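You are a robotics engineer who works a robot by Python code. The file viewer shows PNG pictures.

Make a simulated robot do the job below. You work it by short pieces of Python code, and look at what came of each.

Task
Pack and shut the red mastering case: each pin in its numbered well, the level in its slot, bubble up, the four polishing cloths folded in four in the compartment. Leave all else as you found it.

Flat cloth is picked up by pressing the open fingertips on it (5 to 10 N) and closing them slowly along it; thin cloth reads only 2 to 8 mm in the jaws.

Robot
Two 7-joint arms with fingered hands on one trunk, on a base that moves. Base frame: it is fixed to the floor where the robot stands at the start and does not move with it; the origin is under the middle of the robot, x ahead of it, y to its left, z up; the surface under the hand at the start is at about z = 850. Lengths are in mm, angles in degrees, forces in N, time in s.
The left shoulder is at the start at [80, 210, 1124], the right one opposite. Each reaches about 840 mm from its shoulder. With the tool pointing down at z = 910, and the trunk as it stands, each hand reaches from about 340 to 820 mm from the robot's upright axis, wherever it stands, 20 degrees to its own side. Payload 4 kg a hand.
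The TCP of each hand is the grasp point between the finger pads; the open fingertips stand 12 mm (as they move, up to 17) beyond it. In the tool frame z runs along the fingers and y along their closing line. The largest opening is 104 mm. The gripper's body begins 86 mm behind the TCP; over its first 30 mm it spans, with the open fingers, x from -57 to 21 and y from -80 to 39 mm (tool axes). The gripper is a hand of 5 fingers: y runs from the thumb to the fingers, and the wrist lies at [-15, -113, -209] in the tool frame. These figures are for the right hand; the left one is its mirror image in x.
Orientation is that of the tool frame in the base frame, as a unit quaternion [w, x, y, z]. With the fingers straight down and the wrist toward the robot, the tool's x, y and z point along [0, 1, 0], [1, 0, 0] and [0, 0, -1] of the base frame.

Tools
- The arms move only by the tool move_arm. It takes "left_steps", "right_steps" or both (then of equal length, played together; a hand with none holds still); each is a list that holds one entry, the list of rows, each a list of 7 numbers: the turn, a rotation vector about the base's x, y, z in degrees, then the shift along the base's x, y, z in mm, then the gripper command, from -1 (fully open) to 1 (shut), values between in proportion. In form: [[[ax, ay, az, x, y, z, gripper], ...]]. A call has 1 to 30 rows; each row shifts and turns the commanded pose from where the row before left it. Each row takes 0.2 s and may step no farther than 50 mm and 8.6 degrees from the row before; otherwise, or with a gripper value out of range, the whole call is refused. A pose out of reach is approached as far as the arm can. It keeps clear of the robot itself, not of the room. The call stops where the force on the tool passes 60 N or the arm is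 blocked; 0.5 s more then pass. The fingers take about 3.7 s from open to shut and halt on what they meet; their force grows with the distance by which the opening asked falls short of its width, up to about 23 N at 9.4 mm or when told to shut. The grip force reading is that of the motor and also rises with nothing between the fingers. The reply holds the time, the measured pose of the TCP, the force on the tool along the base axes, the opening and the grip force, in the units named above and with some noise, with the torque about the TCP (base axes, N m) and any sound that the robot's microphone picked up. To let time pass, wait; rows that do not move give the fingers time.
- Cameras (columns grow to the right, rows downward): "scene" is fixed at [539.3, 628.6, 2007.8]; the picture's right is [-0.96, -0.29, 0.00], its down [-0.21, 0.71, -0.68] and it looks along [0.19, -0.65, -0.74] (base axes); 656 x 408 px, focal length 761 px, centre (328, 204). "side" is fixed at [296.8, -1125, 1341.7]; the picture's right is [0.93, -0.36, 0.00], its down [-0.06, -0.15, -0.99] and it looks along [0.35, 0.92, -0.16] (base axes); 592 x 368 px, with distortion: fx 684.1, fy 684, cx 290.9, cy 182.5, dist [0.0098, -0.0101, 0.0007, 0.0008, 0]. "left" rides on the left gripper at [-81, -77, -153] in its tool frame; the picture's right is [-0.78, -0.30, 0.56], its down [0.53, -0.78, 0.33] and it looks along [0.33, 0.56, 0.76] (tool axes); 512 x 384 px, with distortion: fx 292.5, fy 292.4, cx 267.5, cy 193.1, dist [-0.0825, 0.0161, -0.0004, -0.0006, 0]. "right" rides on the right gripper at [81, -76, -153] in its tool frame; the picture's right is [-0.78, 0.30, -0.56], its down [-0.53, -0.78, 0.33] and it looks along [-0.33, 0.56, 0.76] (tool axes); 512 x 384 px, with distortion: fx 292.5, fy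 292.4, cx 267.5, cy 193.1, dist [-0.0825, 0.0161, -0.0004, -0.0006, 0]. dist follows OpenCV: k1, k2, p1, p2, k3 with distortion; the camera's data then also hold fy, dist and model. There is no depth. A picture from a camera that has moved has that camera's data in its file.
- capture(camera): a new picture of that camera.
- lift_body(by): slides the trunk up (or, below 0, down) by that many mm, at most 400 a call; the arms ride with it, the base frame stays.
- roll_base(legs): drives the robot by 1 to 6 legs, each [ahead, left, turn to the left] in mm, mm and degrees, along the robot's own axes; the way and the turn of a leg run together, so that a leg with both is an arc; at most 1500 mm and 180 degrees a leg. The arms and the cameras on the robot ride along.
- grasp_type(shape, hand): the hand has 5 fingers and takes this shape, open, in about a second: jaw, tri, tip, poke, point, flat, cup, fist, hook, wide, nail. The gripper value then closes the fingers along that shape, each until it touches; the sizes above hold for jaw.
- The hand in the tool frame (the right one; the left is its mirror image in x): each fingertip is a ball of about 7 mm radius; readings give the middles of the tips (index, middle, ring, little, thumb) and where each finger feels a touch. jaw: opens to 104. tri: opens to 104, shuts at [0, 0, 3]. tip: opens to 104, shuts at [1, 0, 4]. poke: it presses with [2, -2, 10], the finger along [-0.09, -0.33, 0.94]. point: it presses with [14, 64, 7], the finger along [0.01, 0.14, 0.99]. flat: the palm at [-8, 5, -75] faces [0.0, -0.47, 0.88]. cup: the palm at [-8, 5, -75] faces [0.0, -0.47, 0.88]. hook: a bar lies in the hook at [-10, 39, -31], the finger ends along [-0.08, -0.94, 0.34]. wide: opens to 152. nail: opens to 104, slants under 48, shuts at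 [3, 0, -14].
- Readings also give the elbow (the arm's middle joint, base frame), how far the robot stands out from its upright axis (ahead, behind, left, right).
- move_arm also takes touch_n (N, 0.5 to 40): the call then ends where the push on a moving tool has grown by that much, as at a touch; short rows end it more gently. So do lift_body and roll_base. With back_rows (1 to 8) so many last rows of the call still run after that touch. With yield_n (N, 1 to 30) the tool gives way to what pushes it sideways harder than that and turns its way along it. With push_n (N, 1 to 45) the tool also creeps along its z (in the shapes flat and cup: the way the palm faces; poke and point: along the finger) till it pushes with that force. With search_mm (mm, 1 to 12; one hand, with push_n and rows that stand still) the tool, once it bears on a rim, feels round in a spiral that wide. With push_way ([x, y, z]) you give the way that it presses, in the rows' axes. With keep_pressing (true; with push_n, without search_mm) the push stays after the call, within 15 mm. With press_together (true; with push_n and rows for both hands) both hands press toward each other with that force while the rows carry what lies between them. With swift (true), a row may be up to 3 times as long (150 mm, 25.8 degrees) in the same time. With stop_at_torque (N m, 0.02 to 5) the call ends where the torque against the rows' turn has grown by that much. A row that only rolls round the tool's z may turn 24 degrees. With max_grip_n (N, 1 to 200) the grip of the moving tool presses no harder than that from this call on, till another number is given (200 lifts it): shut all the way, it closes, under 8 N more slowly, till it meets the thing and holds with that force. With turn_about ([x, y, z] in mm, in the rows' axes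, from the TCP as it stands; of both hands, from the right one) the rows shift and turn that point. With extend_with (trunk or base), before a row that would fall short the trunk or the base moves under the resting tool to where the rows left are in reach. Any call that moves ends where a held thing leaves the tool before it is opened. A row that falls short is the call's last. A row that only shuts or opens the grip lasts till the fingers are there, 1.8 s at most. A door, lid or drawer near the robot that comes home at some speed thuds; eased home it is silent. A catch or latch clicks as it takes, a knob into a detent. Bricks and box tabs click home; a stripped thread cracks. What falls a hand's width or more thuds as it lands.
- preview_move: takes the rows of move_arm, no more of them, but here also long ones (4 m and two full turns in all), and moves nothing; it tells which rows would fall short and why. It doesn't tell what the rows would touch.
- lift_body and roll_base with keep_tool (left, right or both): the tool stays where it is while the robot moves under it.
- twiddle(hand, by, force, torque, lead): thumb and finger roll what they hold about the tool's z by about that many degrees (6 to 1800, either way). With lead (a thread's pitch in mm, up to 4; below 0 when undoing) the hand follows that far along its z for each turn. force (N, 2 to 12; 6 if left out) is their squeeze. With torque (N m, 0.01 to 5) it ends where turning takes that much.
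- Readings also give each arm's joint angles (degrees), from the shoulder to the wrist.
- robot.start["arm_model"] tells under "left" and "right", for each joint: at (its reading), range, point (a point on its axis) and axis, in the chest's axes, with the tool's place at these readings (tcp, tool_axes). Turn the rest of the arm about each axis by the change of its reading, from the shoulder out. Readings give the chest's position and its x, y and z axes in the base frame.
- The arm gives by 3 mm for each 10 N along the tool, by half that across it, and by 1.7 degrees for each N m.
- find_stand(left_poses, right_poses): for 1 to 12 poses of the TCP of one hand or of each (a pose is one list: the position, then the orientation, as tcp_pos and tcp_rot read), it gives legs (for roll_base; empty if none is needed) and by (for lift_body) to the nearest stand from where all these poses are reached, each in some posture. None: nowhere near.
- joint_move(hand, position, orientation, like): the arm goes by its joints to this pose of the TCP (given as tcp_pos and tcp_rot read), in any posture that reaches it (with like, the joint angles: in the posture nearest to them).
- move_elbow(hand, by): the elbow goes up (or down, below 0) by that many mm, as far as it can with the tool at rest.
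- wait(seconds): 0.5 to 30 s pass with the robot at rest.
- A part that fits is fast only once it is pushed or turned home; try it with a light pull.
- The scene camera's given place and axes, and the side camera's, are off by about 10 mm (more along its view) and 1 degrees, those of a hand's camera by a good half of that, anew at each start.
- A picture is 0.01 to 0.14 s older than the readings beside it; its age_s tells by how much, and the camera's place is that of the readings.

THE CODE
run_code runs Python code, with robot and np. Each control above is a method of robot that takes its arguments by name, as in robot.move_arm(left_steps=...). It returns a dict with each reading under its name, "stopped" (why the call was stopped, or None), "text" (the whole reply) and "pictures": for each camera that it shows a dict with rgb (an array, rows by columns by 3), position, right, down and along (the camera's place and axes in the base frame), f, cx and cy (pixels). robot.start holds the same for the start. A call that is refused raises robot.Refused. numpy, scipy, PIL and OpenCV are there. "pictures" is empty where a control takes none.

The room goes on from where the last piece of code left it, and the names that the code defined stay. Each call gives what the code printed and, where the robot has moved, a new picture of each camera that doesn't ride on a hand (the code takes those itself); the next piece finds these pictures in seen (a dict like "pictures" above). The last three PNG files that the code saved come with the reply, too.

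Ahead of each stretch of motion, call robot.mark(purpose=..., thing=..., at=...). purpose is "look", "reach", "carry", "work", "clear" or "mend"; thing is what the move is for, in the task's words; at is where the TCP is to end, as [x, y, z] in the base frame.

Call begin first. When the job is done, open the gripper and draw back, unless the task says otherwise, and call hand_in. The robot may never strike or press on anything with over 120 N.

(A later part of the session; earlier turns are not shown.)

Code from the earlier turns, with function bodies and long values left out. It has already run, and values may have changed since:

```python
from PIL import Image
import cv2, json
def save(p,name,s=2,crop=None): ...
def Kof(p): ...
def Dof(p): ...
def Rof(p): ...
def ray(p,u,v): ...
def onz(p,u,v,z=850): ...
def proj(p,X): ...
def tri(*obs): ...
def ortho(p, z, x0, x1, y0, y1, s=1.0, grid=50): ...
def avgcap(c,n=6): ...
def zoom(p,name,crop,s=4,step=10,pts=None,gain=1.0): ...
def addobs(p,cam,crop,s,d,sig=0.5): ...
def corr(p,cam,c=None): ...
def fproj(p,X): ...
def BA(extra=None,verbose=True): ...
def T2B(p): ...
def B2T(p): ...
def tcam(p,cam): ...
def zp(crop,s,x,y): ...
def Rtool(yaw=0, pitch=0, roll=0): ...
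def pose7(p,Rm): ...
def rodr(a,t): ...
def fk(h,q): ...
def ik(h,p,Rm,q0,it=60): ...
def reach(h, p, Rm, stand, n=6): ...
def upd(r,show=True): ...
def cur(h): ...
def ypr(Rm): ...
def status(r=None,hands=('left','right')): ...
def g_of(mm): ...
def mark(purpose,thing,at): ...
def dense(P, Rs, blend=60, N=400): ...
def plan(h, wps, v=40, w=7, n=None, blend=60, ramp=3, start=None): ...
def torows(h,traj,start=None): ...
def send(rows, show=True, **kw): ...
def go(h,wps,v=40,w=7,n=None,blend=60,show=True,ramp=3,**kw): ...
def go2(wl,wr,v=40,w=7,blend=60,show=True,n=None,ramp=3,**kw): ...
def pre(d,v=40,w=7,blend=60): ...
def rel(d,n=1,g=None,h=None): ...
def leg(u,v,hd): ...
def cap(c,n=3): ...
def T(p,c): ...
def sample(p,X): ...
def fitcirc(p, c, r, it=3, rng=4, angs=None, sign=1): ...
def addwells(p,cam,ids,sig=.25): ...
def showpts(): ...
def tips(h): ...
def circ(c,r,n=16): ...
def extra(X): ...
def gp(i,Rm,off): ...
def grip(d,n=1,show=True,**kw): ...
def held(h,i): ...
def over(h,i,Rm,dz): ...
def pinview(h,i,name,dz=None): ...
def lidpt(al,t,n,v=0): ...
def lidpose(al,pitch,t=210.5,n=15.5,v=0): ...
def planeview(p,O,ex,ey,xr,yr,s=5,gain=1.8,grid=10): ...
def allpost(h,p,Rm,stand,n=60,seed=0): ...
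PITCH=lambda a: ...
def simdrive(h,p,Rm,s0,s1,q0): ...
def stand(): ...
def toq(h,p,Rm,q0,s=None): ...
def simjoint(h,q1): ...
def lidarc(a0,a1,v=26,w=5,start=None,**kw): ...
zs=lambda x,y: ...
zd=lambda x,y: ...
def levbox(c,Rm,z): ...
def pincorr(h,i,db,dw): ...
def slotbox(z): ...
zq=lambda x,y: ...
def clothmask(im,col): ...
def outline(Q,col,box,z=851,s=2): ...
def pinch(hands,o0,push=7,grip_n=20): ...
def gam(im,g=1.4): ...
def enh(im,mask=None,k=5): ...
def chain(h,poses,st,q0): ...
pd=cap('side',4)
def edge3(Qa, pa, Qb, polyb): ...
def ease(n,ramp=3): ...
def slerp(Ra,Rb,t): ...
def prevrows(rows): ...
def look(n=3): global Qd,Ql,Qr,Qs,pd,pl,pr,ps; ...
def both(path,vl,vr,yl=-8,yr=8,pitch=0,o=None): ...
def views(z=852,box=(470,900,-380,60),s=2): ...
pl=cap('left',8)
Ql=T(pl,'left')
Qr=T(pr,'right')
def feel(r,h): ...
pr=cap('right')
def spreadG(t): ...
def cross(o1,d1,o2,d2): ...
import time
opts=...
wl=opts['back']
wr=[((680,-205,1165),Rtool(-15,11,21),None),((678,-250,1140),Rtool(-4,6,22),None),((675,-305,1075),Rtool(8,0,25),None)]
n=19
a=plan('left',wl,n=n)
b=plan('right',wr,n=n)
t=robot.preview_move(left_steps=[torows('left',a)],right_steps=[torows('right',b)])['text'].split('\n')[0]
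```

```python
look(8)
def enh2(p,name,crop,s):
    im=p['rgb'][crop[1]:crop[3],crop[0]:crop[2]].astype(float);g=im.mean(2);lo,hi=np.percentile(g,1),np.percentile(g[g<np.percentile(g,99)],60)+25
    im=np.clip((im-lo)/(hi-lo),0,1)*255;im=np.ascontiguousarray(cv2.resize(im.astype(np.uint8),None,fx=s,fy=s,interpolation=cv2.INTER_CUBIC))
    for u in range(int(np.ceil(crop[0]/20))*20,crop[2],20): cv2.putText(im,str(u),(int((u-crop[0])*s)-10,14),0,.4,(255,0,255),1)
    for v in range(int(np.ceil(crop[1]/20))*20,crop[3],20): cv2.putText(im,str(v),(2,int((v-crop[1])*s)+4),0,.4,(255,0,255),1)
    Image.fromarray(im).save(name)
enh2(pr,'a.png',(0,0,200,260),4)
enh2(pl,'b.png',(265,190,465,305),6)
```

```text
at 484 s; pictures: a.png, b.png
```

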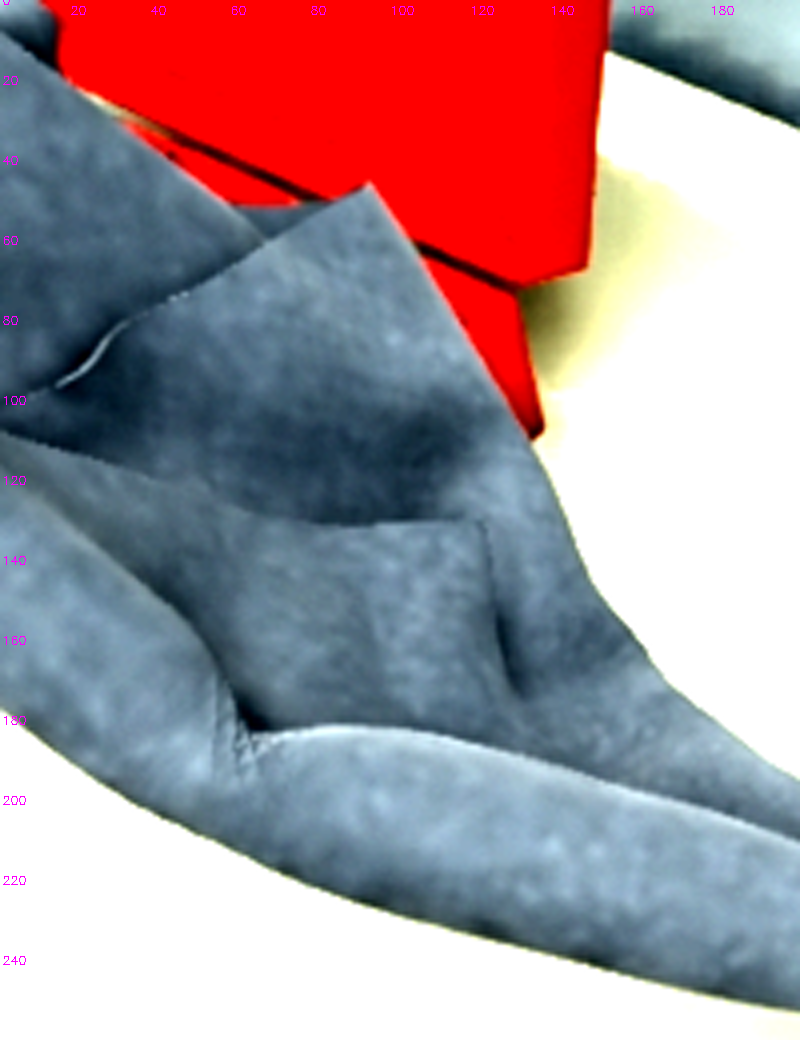

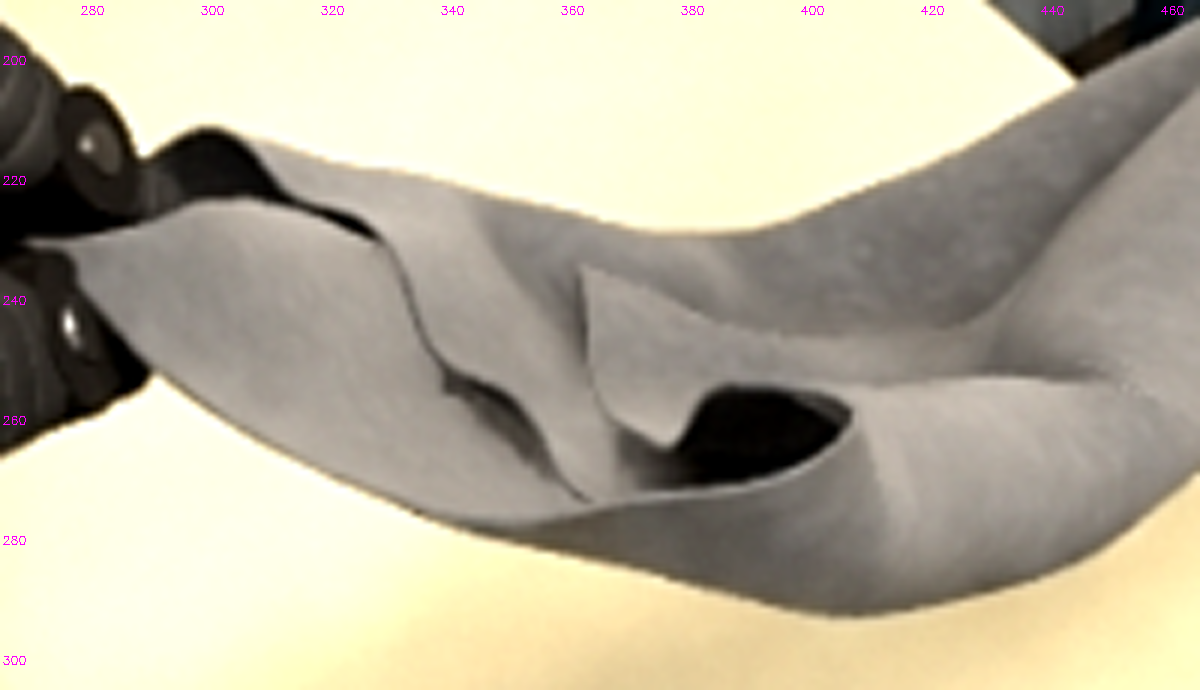

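```python
mark('mend','grey polishing cloth',(655,-255,1000))
r=grip({'right':g_of(32)},1,show=False)
r=go('right',[((668,-312,1075),Rtool(8,0,28),34),((655,-260,1000),Rtool(8,0,38),None)],v=14,w=4,blend=20)
time.sleep(2.5)
look(5)
Image.fromarray(gam(pr['rgb'])).resize((1024,768),Image.BICUBIC).save('a.png')
Image.fromarray(gam(pl['rgb'])).resize((1024,768),Image.BICUBIC).save('b.png')
```

```text
> right joints allow a turn about the tool's z of: [160.0, -170.0]
t 487.4 base [ 172.4 -112.8] 0.1 chest z 1230.9
  l [ 680.4  -90.7 1165.6] [ -7.7  10.1 -18.4] F [ 0.1 -1.   0.4] gap 0.0 gf 14.9 elb [ 503.  236. 1145.] q [26, 76, -52, 108, 51, -91, 59]
  r [ 655.3 -259.6  999.3] [ 8.4 -0.1 38. ] F [-2.  -0.5 -0.1] gap 33.8 gf 0.0 elb [ 317. -544. 1036.] q [68, 50, -75, 106, 73, -64, 28]
at 491 s; pictures: scene, side, a.png, b.png
```

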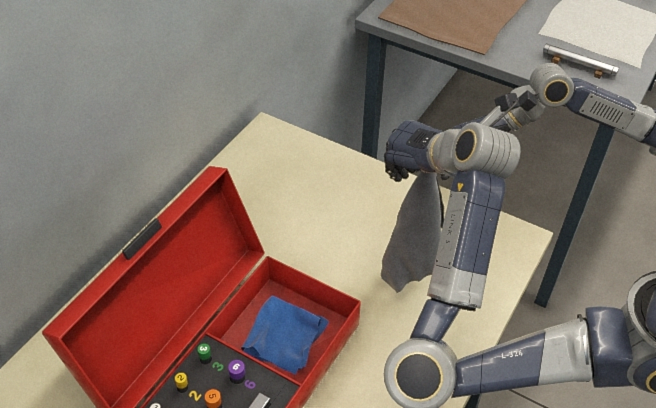

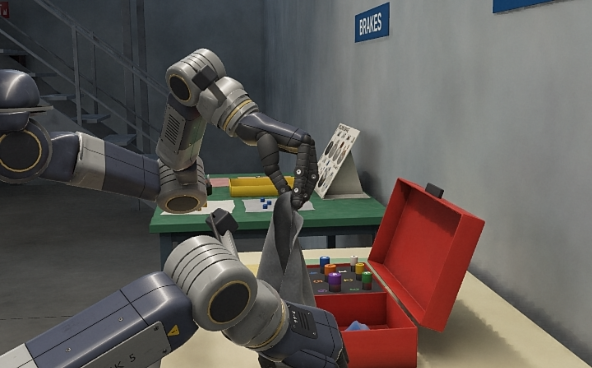

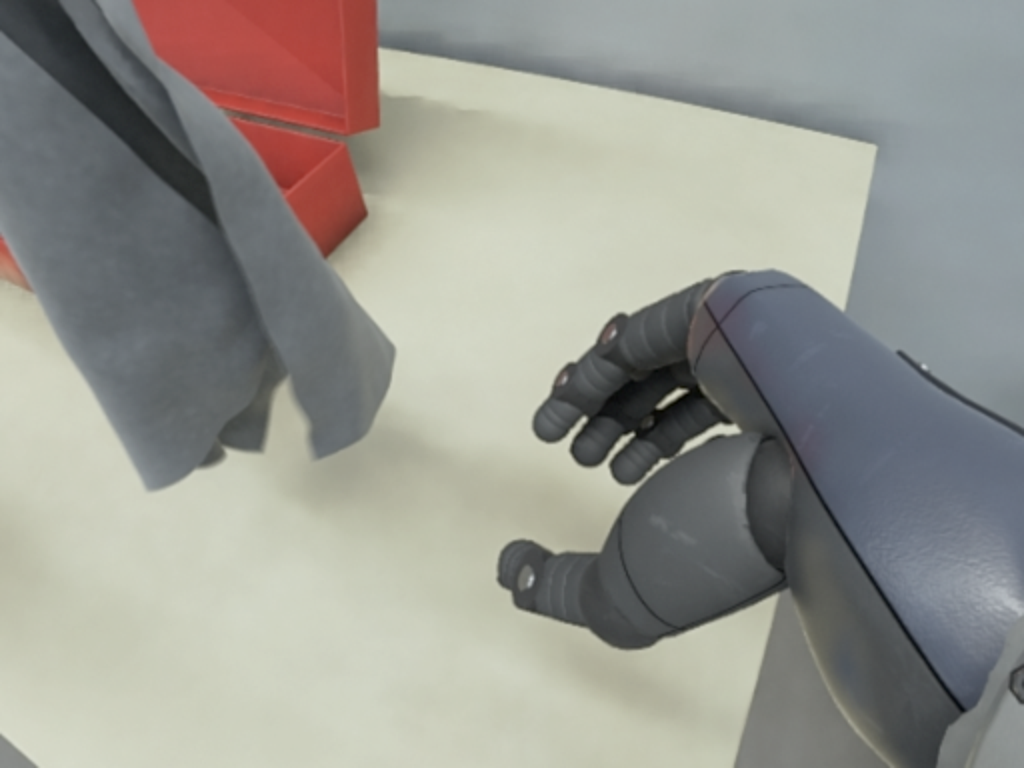

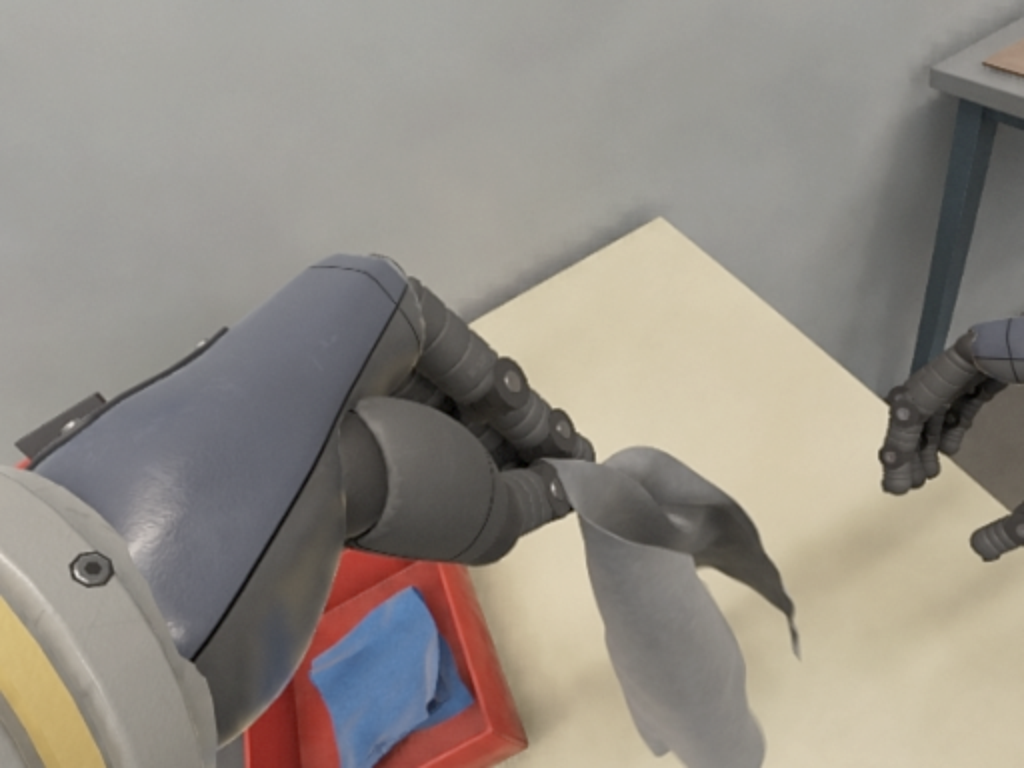

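```python
look(8)
zoom(pr,'a.png',(40,70,210,260),5,gain=1.4)
zoom(pl,'b.png',(265,210,415,384),6,gain=1.6)
zoom(pd,'c.png',(240,180,340,320),7,gain=1.8)
print(tri((Qr,157,229),(Ql,400,329)))
```

```text
(array([ 639.9, -155.5,  962.6]), [2.8, 2.8])
at 494 s; pictures: a.png, b.png, c.png
```

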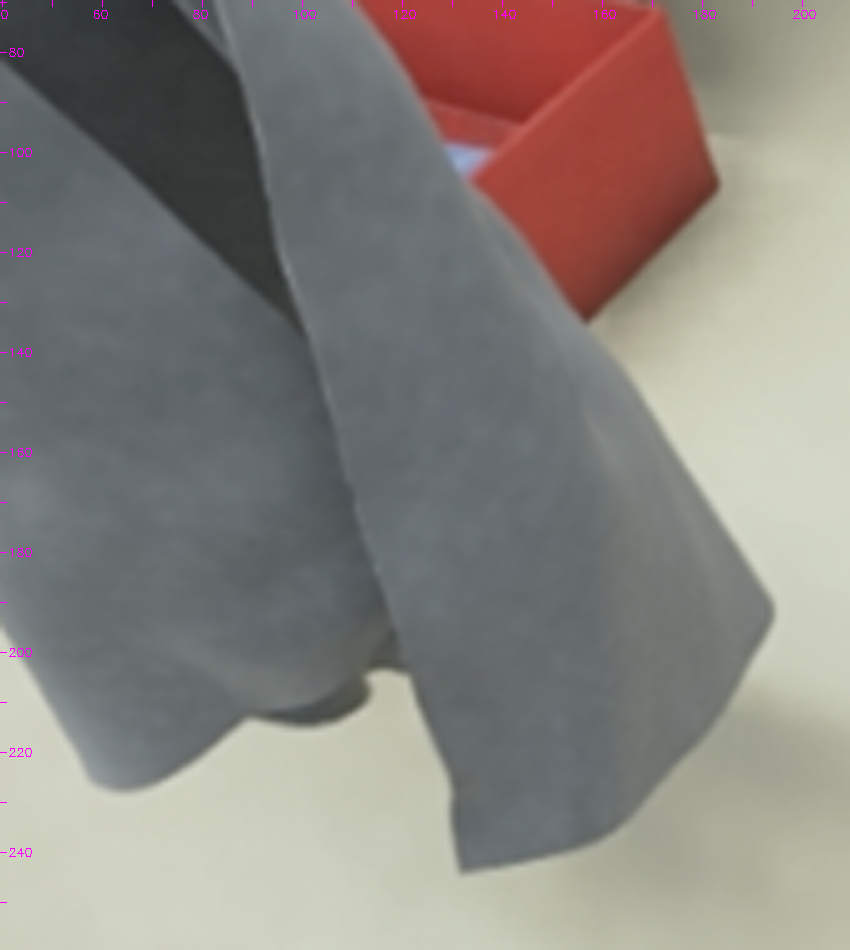

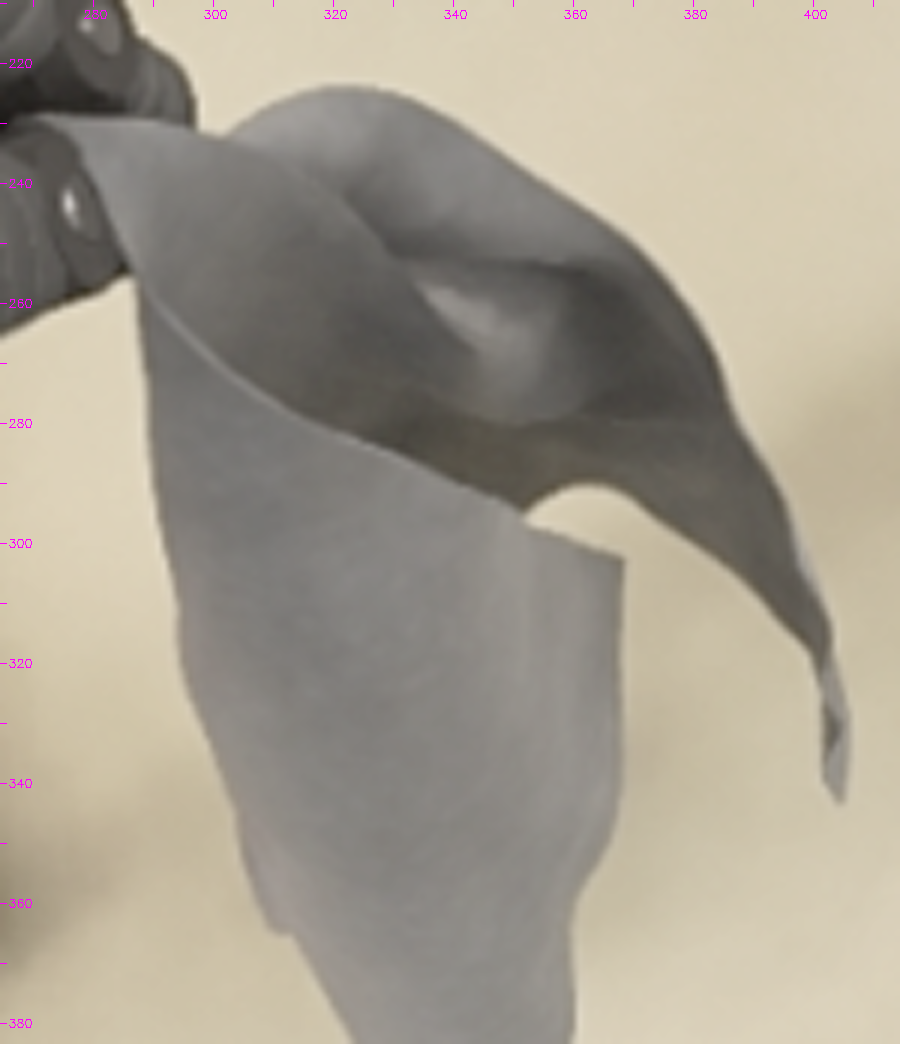

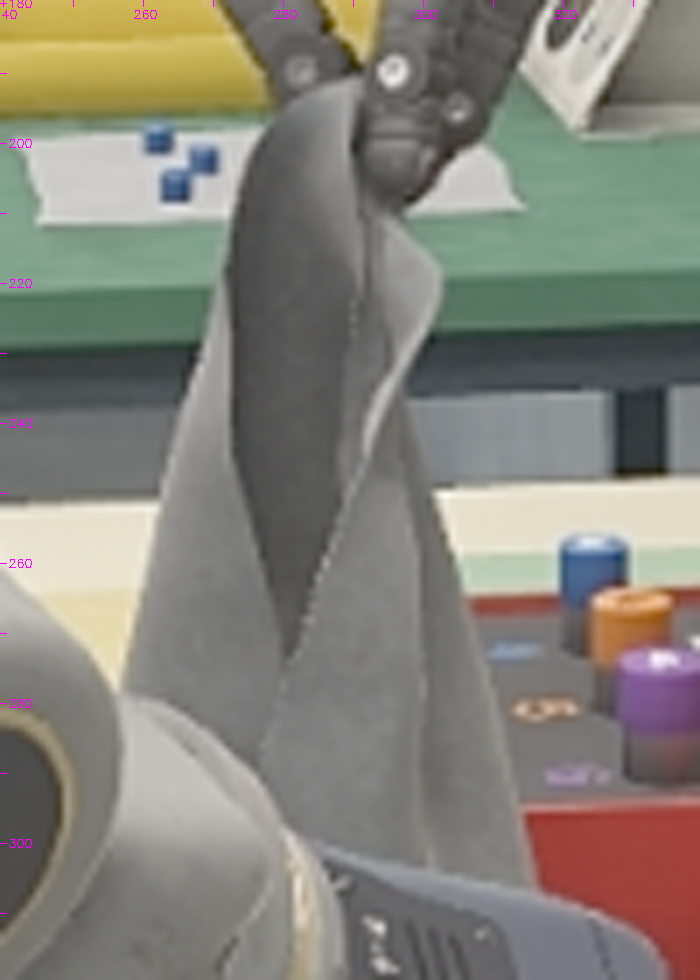

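```python
time.sleep(3)
look(6)
zoom(pr,'a.png',(40,70,220,260),5,gain=1.4)
zoom(pl,'b.png',(265,210,425,384),6,gain=1.6)
P=cur('left')[0]
def ondist(Q,uv,P,d):
    o,dd=ray(Q,*uv);dd=dd/np.linalg.norm(dd);b=dd@(o-P);c=(o-P)@(o-P)-d*d;return o+dd*(-b+np.sqrt(b*b-c))
print(ondist(Ql,(368,302),P,220),tri((Qr,131,244),(Ql,405,343)))
```

```text
[ 682.4 -143.9  952.1] (array([ 621.3, -149.7,  970.1]), [0.5, 0.5])
at 494 s; pictures: a.png, b.png
```

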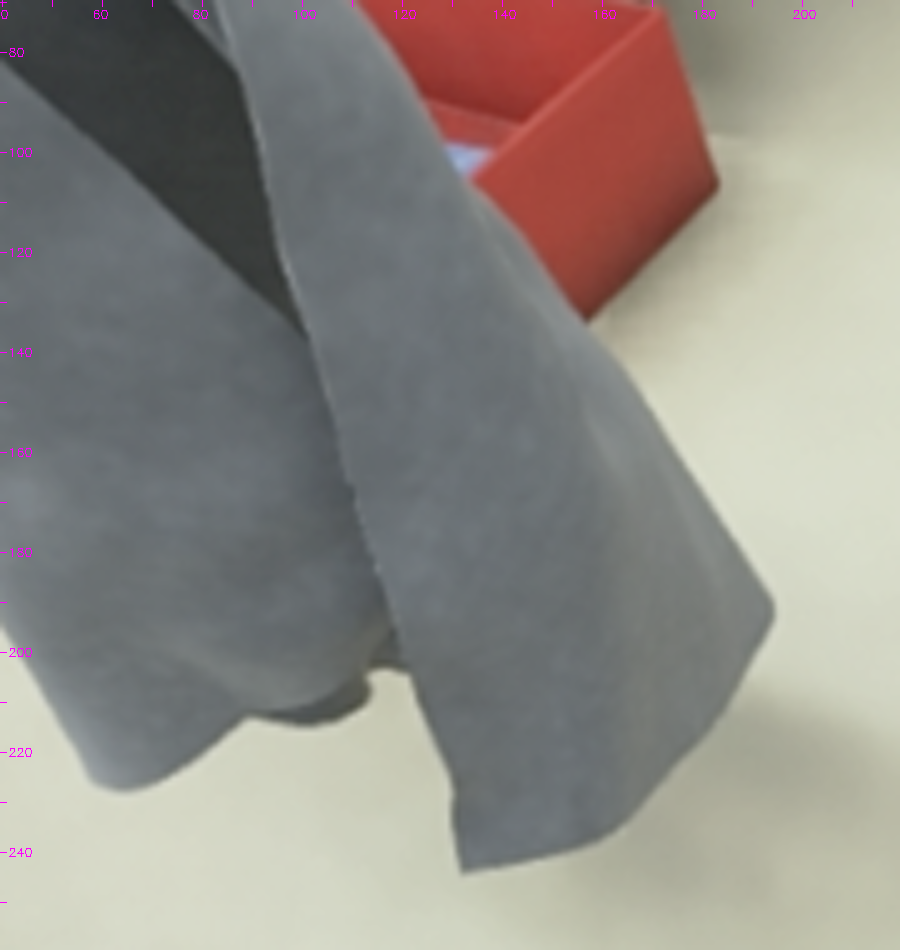

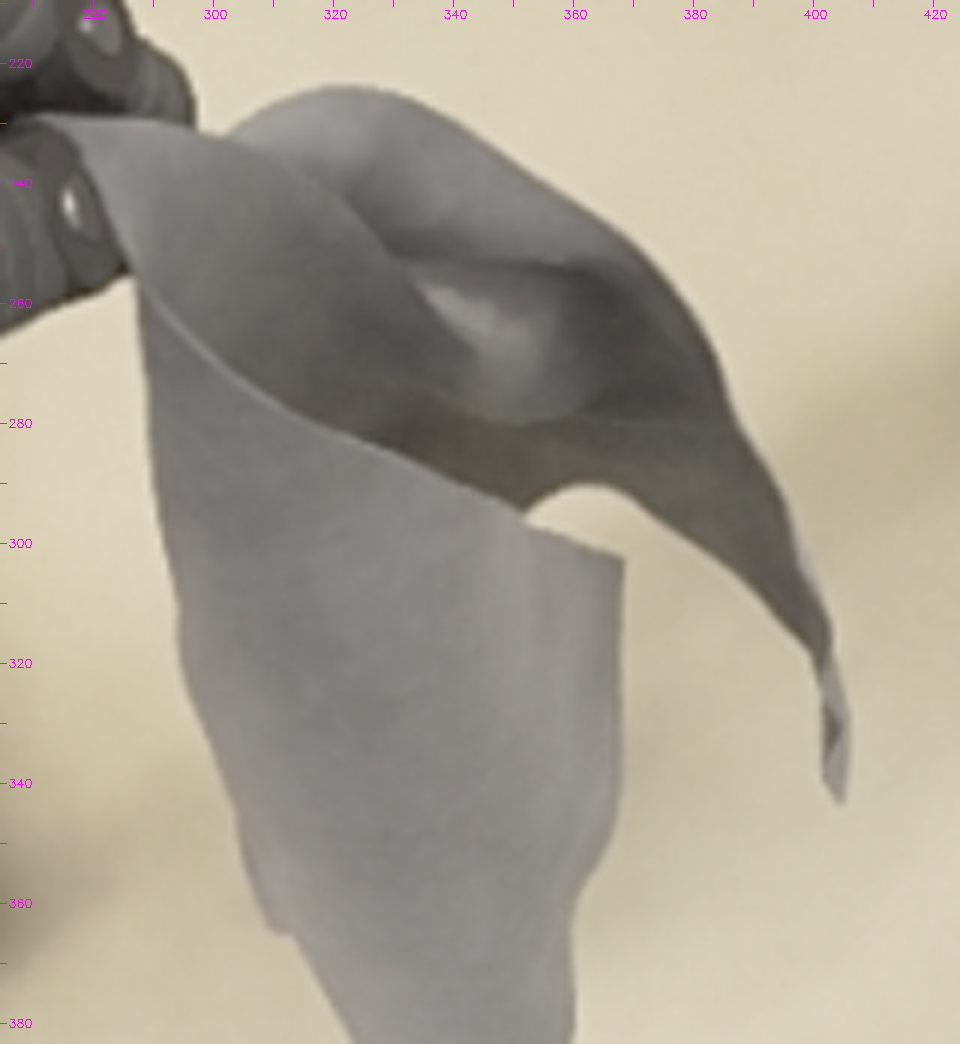

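```python
lowL=[(405,343),(402,337),(401,320),(388,307),(375,298),(365,290.5),(358,291),(352,295)]
upL=[(405,343),(406,330),(403,315),(397,295),(386,276),(378,258),(368,247),(345,234),(325,224)]
for p in [(140,243),(150,240.5),(160,237),(170,226),(183,211),(194,192)]:
    b=edge3(Qr,p,Ql,lowL);print('low',p,np.round(b[1],1),round(b[0],1),np.round(b[2]))
for p in [(130,232),(126,215),(119,195),(112,172),(101,137)]:
    b=edge3(Qr,p,Ql,upL);print('up',p,np.round(b[1],1),round(b[0],1),np.round(b[2]))
for p in [(117,195),(108,207),(97,212),(85,215),(72,226)]:
    b=edge3(Qr,p,Ql,[(368,302),(368,345),(360,360),(360,384)]);print('inner',p,np.round(b[1],1),round(b[0],1),np.round(b[2]))
st=stand()
for Rm in (Rtool(-65,0,40),Rtool(-50,0,45),Rtool(-60,0,55)):
    chain('right',[(np.array([636,-155,985.]),Rm)],st,[68,50,-75,106,73,-64,28])
```

```text
low (140, 243) [ 626.1 -151.3  963.5] 0.0 [403. 340.]
low (150, 240.5) [ 632.7 -154.2  958.7] 0.0 [402. 334.]
low (160, 237) [ 639.5 -158.9  957. ] 0.1 [401. 327.]
low (170, 226) [ 651.2 -161.4  958.7] 0.0 [397. 316.]
low (183, 211) [ 671.4 -158.2  951.5] 0.0 [384. 304.]
low (194, 192) [ 697.4 -150.5  944. ] 0.1 [366. 291.]
up (130, 232) [ 625.5 -152.8  984.5] 0.0 [406. 335.]
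up (126, 215) [ 630.4 -155.2 1003.1] 0.1 [405. 325.]
up (119, 195) [ 634.9 -155.9 1022. ] 0.1 [403. 314.]
up (112, 172) [ 640.2 -156.1 1040. ] 0.0 [399. 303.]
up (101, 137) [ 647.4 -154.8 1062.7] 0.1 [393. 288.]
inner (117, 195) [ 646.  -122.8  988.8] 0.0 [368. 331.]
inner (108, 207) [ 636.4 -115.5  979.6] 0.2 [368. 345.]
inner (97, 212) [ 630.5 -102.9  972. ] 0.1 [361. 358.]
inner (85, 215) [623.3 -97.1 974. ] 0.1 [360. 367.]
inner (72, 226) [611.3 -88.8 968.2] 0.0 [360. 383.]
    r [ 636. -155.  985.] [-65.  -0.  40.] err 0.0 q [   6.   31.  -66.  111.  -26. -114.  124.] elb [ 398. -359.  971.]
    r [ 636. -155.  985.] [-50.  -0.  45.] err 0.1 q [ 27.  19. -75. 119. -27. -91. 110.] elb [ 324. -383.  946.]
    r [ 636. -155.  985.] [-60.  -0.  55.] err 0.0 q [  79.   -5. -123.  116.  -52.  -76.  114.] elb [ 233. -315.  931.]
at 494 s; pictures: none, as the robot has not moved
```

```python
Rg=Rtool(-48,0,48)
wr=[((622,-205,992),Rtool(-40,0,46),38),((616,-160,981),Rg,None),((636,-158,978),Rg,None)]
pre({'right':wr},v=16,w=6,blend=25)
mark('mend','grey polishing cloth',(636,-158,978))
r=go('right',wr,v=16,w=6,blend=25)
look(4)
zoom(pr,'a.png',(170,140,370,340),5,gain=1.6)
zoom(pl,'b.png',(300,210,512,384),5,gain=1.6)
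```

```text
15 rows: every row is in reach
right fingertips at the last pose, as now bent (base frame): [[593.0, -332.0, 980.0], [582.0, -337.0, 967.0], [571.0, -344.0, 957.0], [554.0, -354.0, 955.0], [566.0, -290.0, 976.0]]
  > right joints allow a turn about the tool's z of: [80.0, -360.0]
t 497.9 base [ 172.4 -112.8] 0.1 chest z 1231.0
  l [ 680.3  -89.4 1165.9] [ -7.7  10.  -18.5] F [ 0.3 -0.7  0.4] gap 0.0 gf 15.4 elb [ 503.  236. 1145.] q [26, 76, -52, 107, 51, -91, 59]
  r [ 635.6 -158.3  977.9] [-48.1  -0.4  48.1] F [-0.4  0.4 -1.2] gap 37.0 gf 0.1 elb [ 227. -313.  932.] q [74, -4, -109, 121, -36, -73, 93]
at 498 s; pictures: scene, side, a.png, b.png
```

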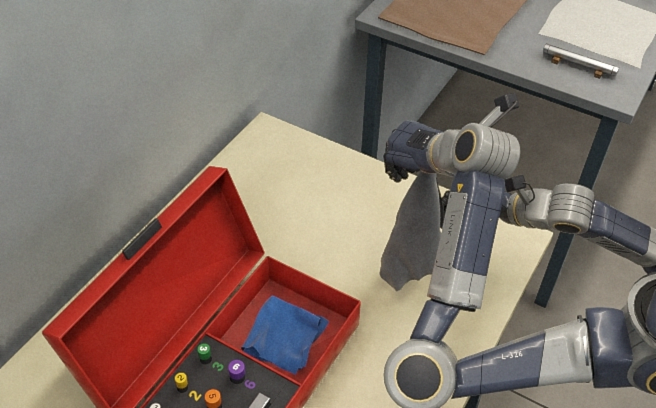

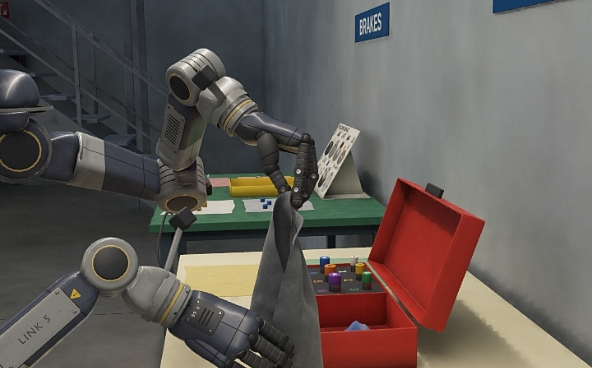

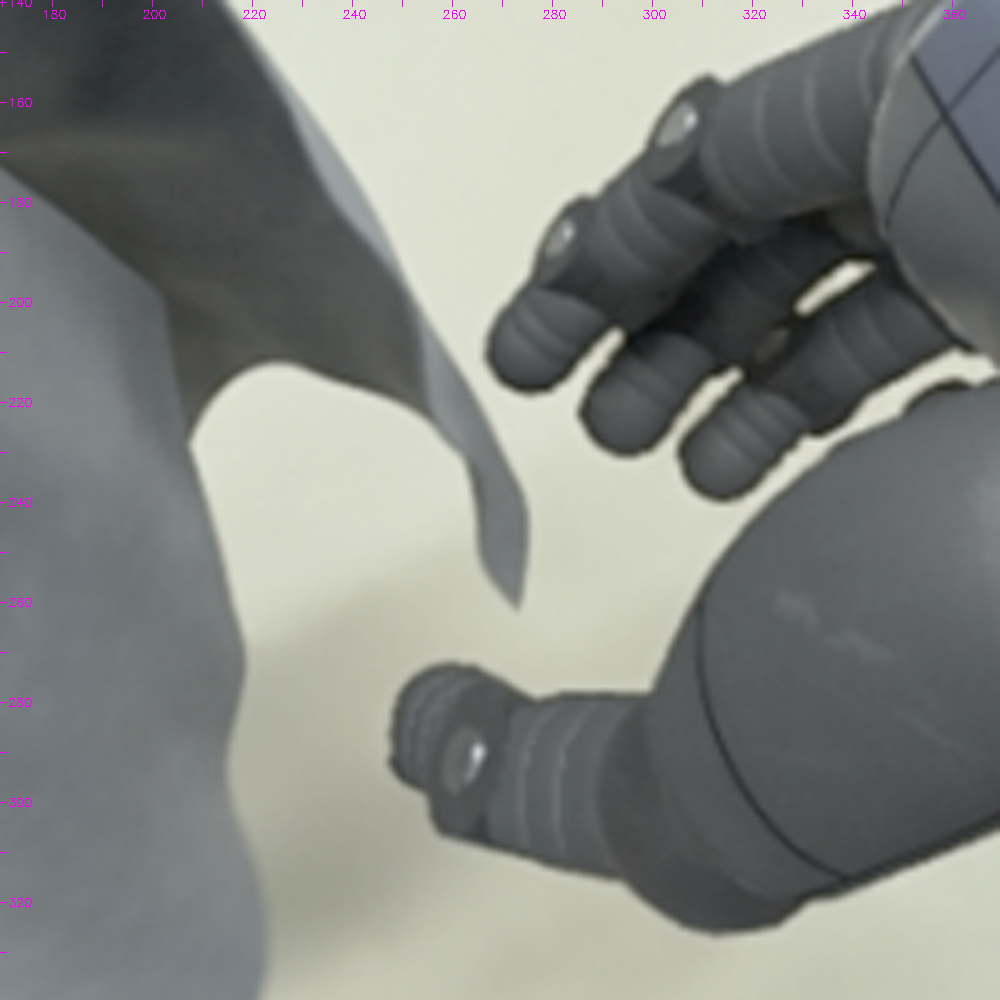

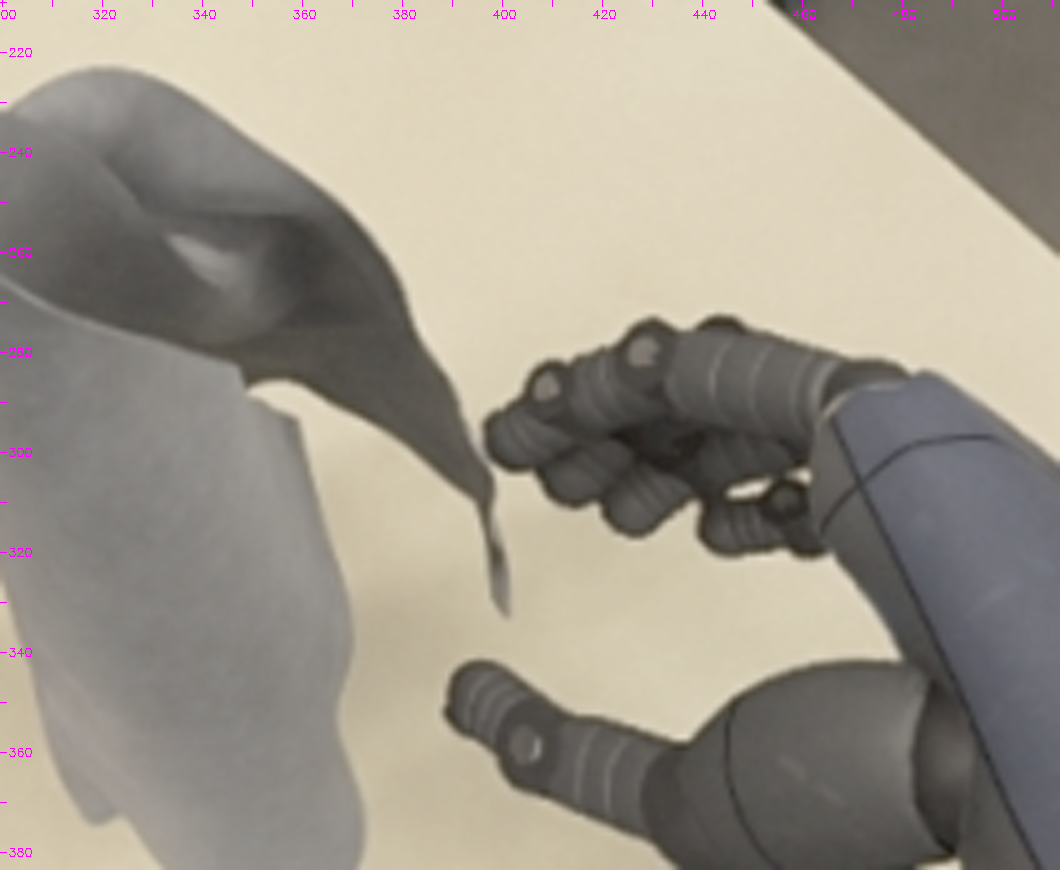

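```python
time.sleep(3);look(5)
zoom(pr,'a.png',(200,170,330,310),7,gain=1.6)
zoom(pl,'b.png',(340,260,450,370),8,gain=1.6)
print(np.round(tips('right'),1))
```

```text
[[ 658.4 -173.2  979.7]
 [ 650.1 -180.7  967.2]
 [ 640.1 -190.3  956.4]
 [ 625.8 -204.3  953.5]
 [ 619.6 -136.   976.1]]
at 499 s; pictures: a.png, b.png
```

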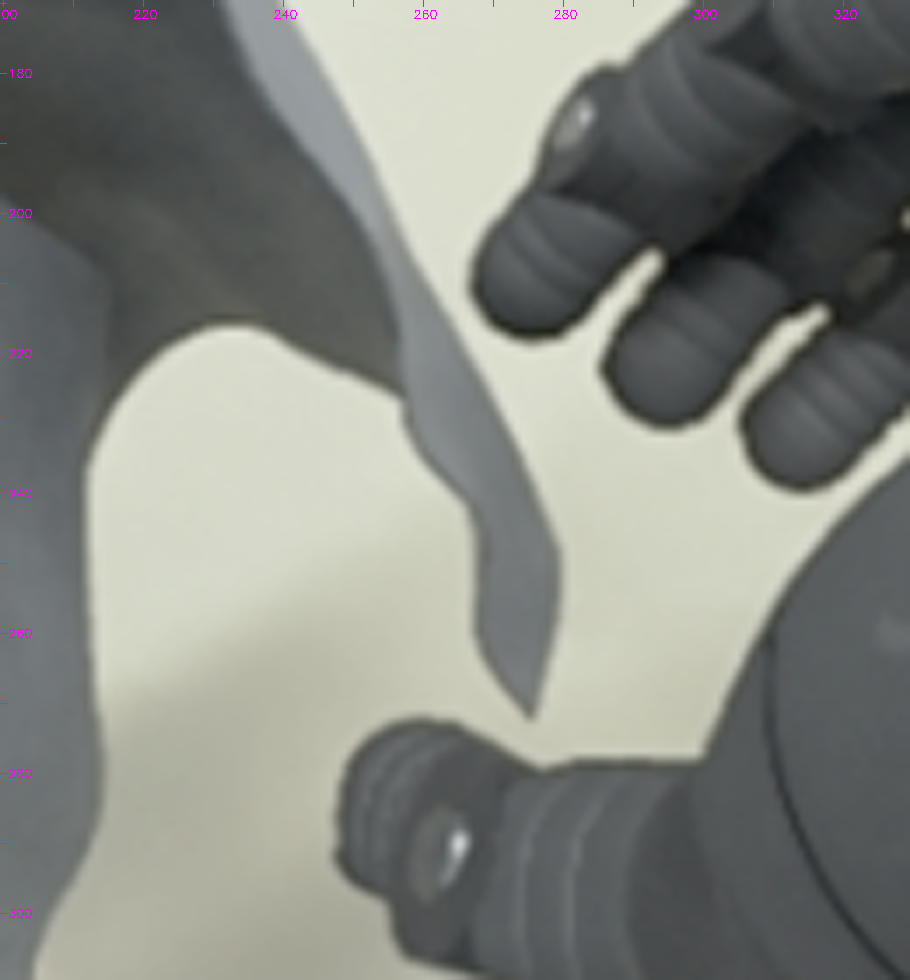

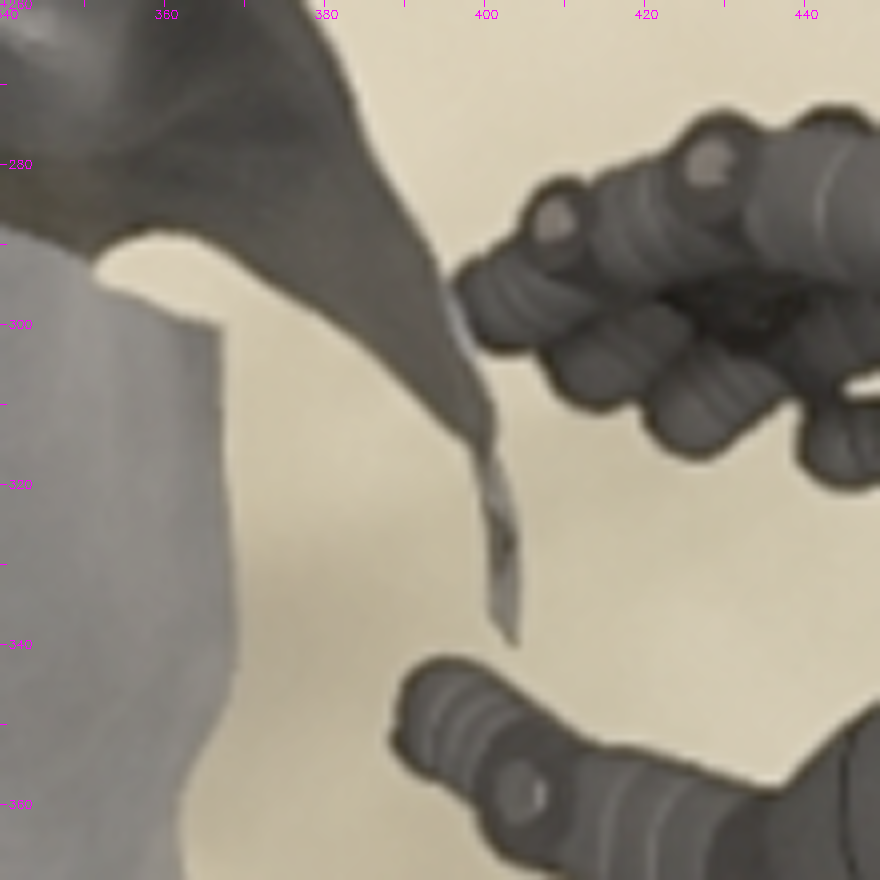

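```python
r=send({'right':rel((4,3,0),1,g_of(32),'right')+[[0]*6+[1.]]},max_grip_n=15)
feel(r,'right')
look(4)
zoom(pr,'a.png',(170,140,370,340),5,gain=1.6)
zoom(pl,'b.png',(300,210,512,384),5,gain=1.6)
```

```text
> right joints allow a turn about the tool's z of: [80.0, -360.0]
t 501.4 base [ 172.4 -112.8] 0.1 chest z 1231.0
  l [ 680.3  -89.4 1165.9] [ -7.7  10.  -18.5] F [0.2 0.3 0.8] gap 0.0 gf 15.0 elb [ 503.  236. 1145.] q [26, 76, -52, 107, 51, -91, 59]
  r [ 639.7 -155.   978.7] [-48.1  -0.4  48.1] F [-1.1  0.9 -1.4] gap 0.0 gf 14.3 elb [ 224. -297.  933.] q [76, -8, -109, 120, -37, -71, 90]
  tips [[5.6, 4.6, 5.2], [-10.3, 1.5, 4.7], [-27.9, -0.3, 1.0], [-42.3, 2.2, -12.9], [-0.8, -4.3, 4.4]] touch None torque(tool) [-0.2 -0.2  0.1] mean F None
at 502 s; pictures: scene, side, a.png, b.png
```

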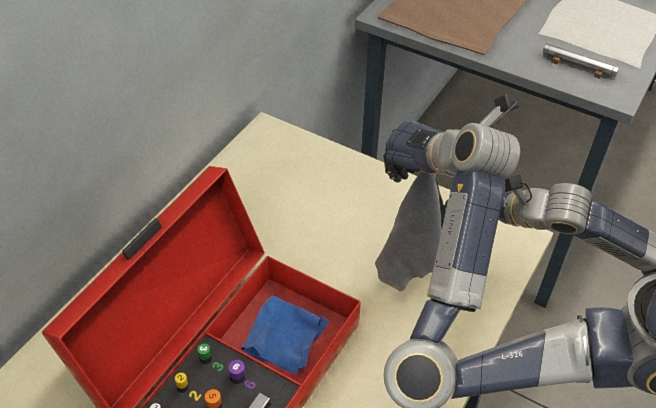

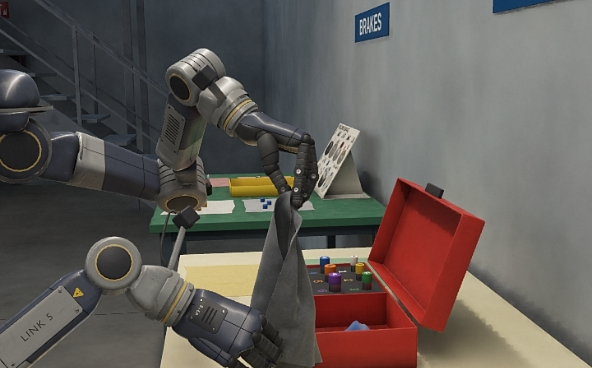

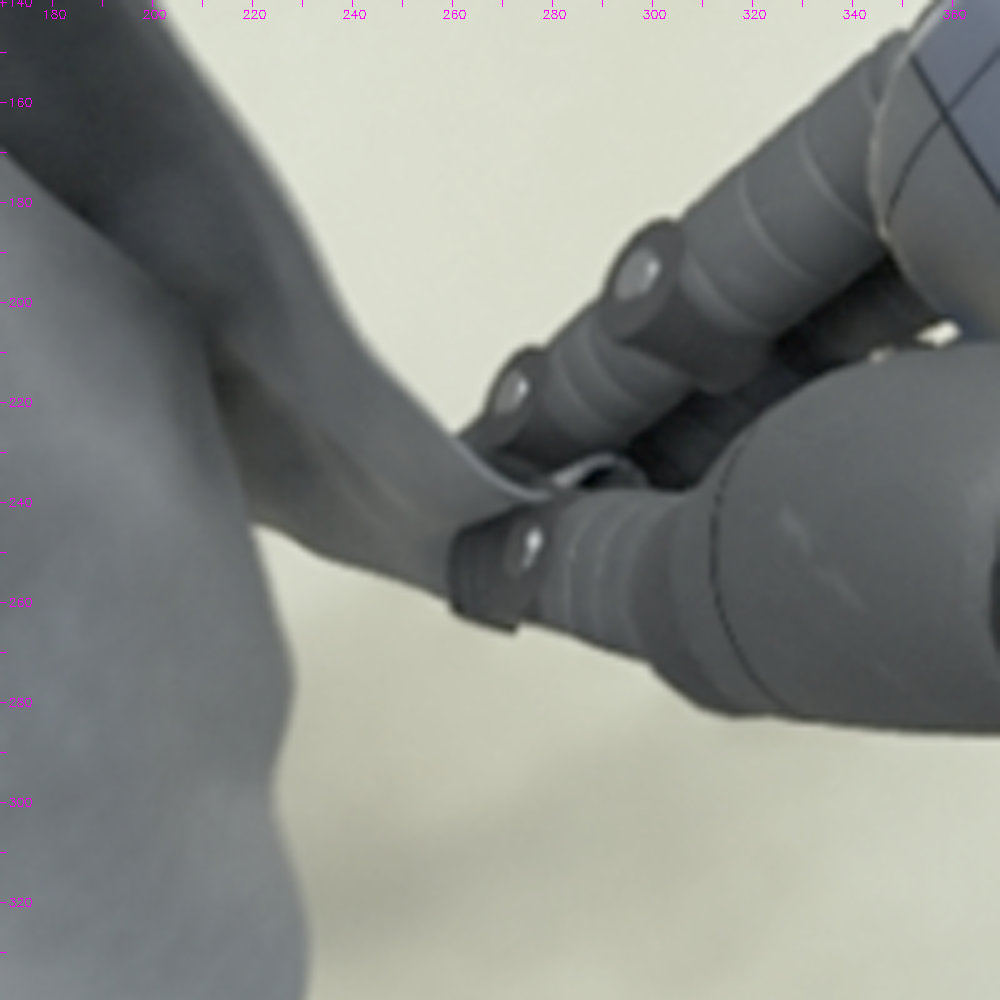

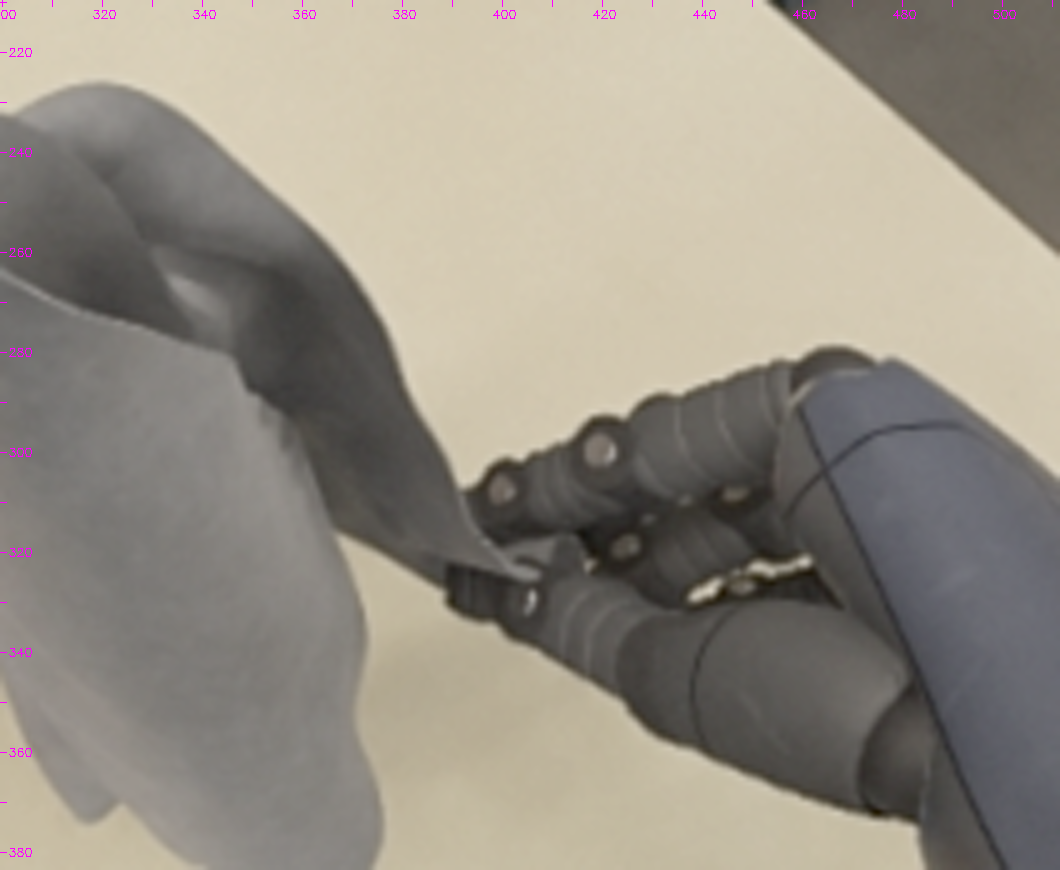

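```python
wl=[((700,-90,1140),Rtool(-8,6,-12),None),((745,-75,1108),Rtool(-8,0,0),None)]
for wr in ([((635,-205,1000),Rtool(-30,0,44),None),((680,-250,1045),Rtool(0,0,25),None),((745,-273,1108),Rtool(8,0,0),None)],
           [((630,-190,995),Rtool(-35,0,46),None),((660,-240,1020),Rtool(5,0,35),None),((745,-273,1108),Rtool(8,0,0),None)]):
    n=19
    a=plan('left',wl,n=n);b=plan('right',wr,n=n);ds=[round(np.linalg.norm(x[0]-y[0])) for x,y in zip(a,b)];print(ds)
    t=robot.preview_move(left_steps=[torows('left',a)],right_steps=[torows('right',b)])['text'].split('\n')[0];print(t)
    if 'every row' in t and max(ds)<=204: break
```

```text
[202, 200, 197, 195, 193, 191, 190, 189, 188, 187, 186, 186, 186, 187, 188, 191, 194, 197, 198]
right hand would fall short: row 8, 9, 10, 11, 12, 13, 14, 15, 16, 17, 18, 19 (row 8: joint 1 at its end (1 is at the shoulder); short by 10.0 mm and 5.0 degrees; another posture of the arm reaches the last pose; with extend_with the robot looks for a place from which the rows are in reach)
[202, 200, 198, 196, 194, 193, 193, 193, 193, 192, 191, 190, 188, 187, 188, 190, 194, 197, 198]
right hand would fall short: row 8, 9, 10, 11, 12, 13, 14, 15, 16, 17, 18, 19 (row 8: joint 1 at its end (1 is at the shoulder); short by 8.0 mm and 6.0 degrees; another posture of the arm reaches the last pose; with extend_with the robot looks for a place from which the rows are in reach)
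at 502 s; pictures: scene, side
```

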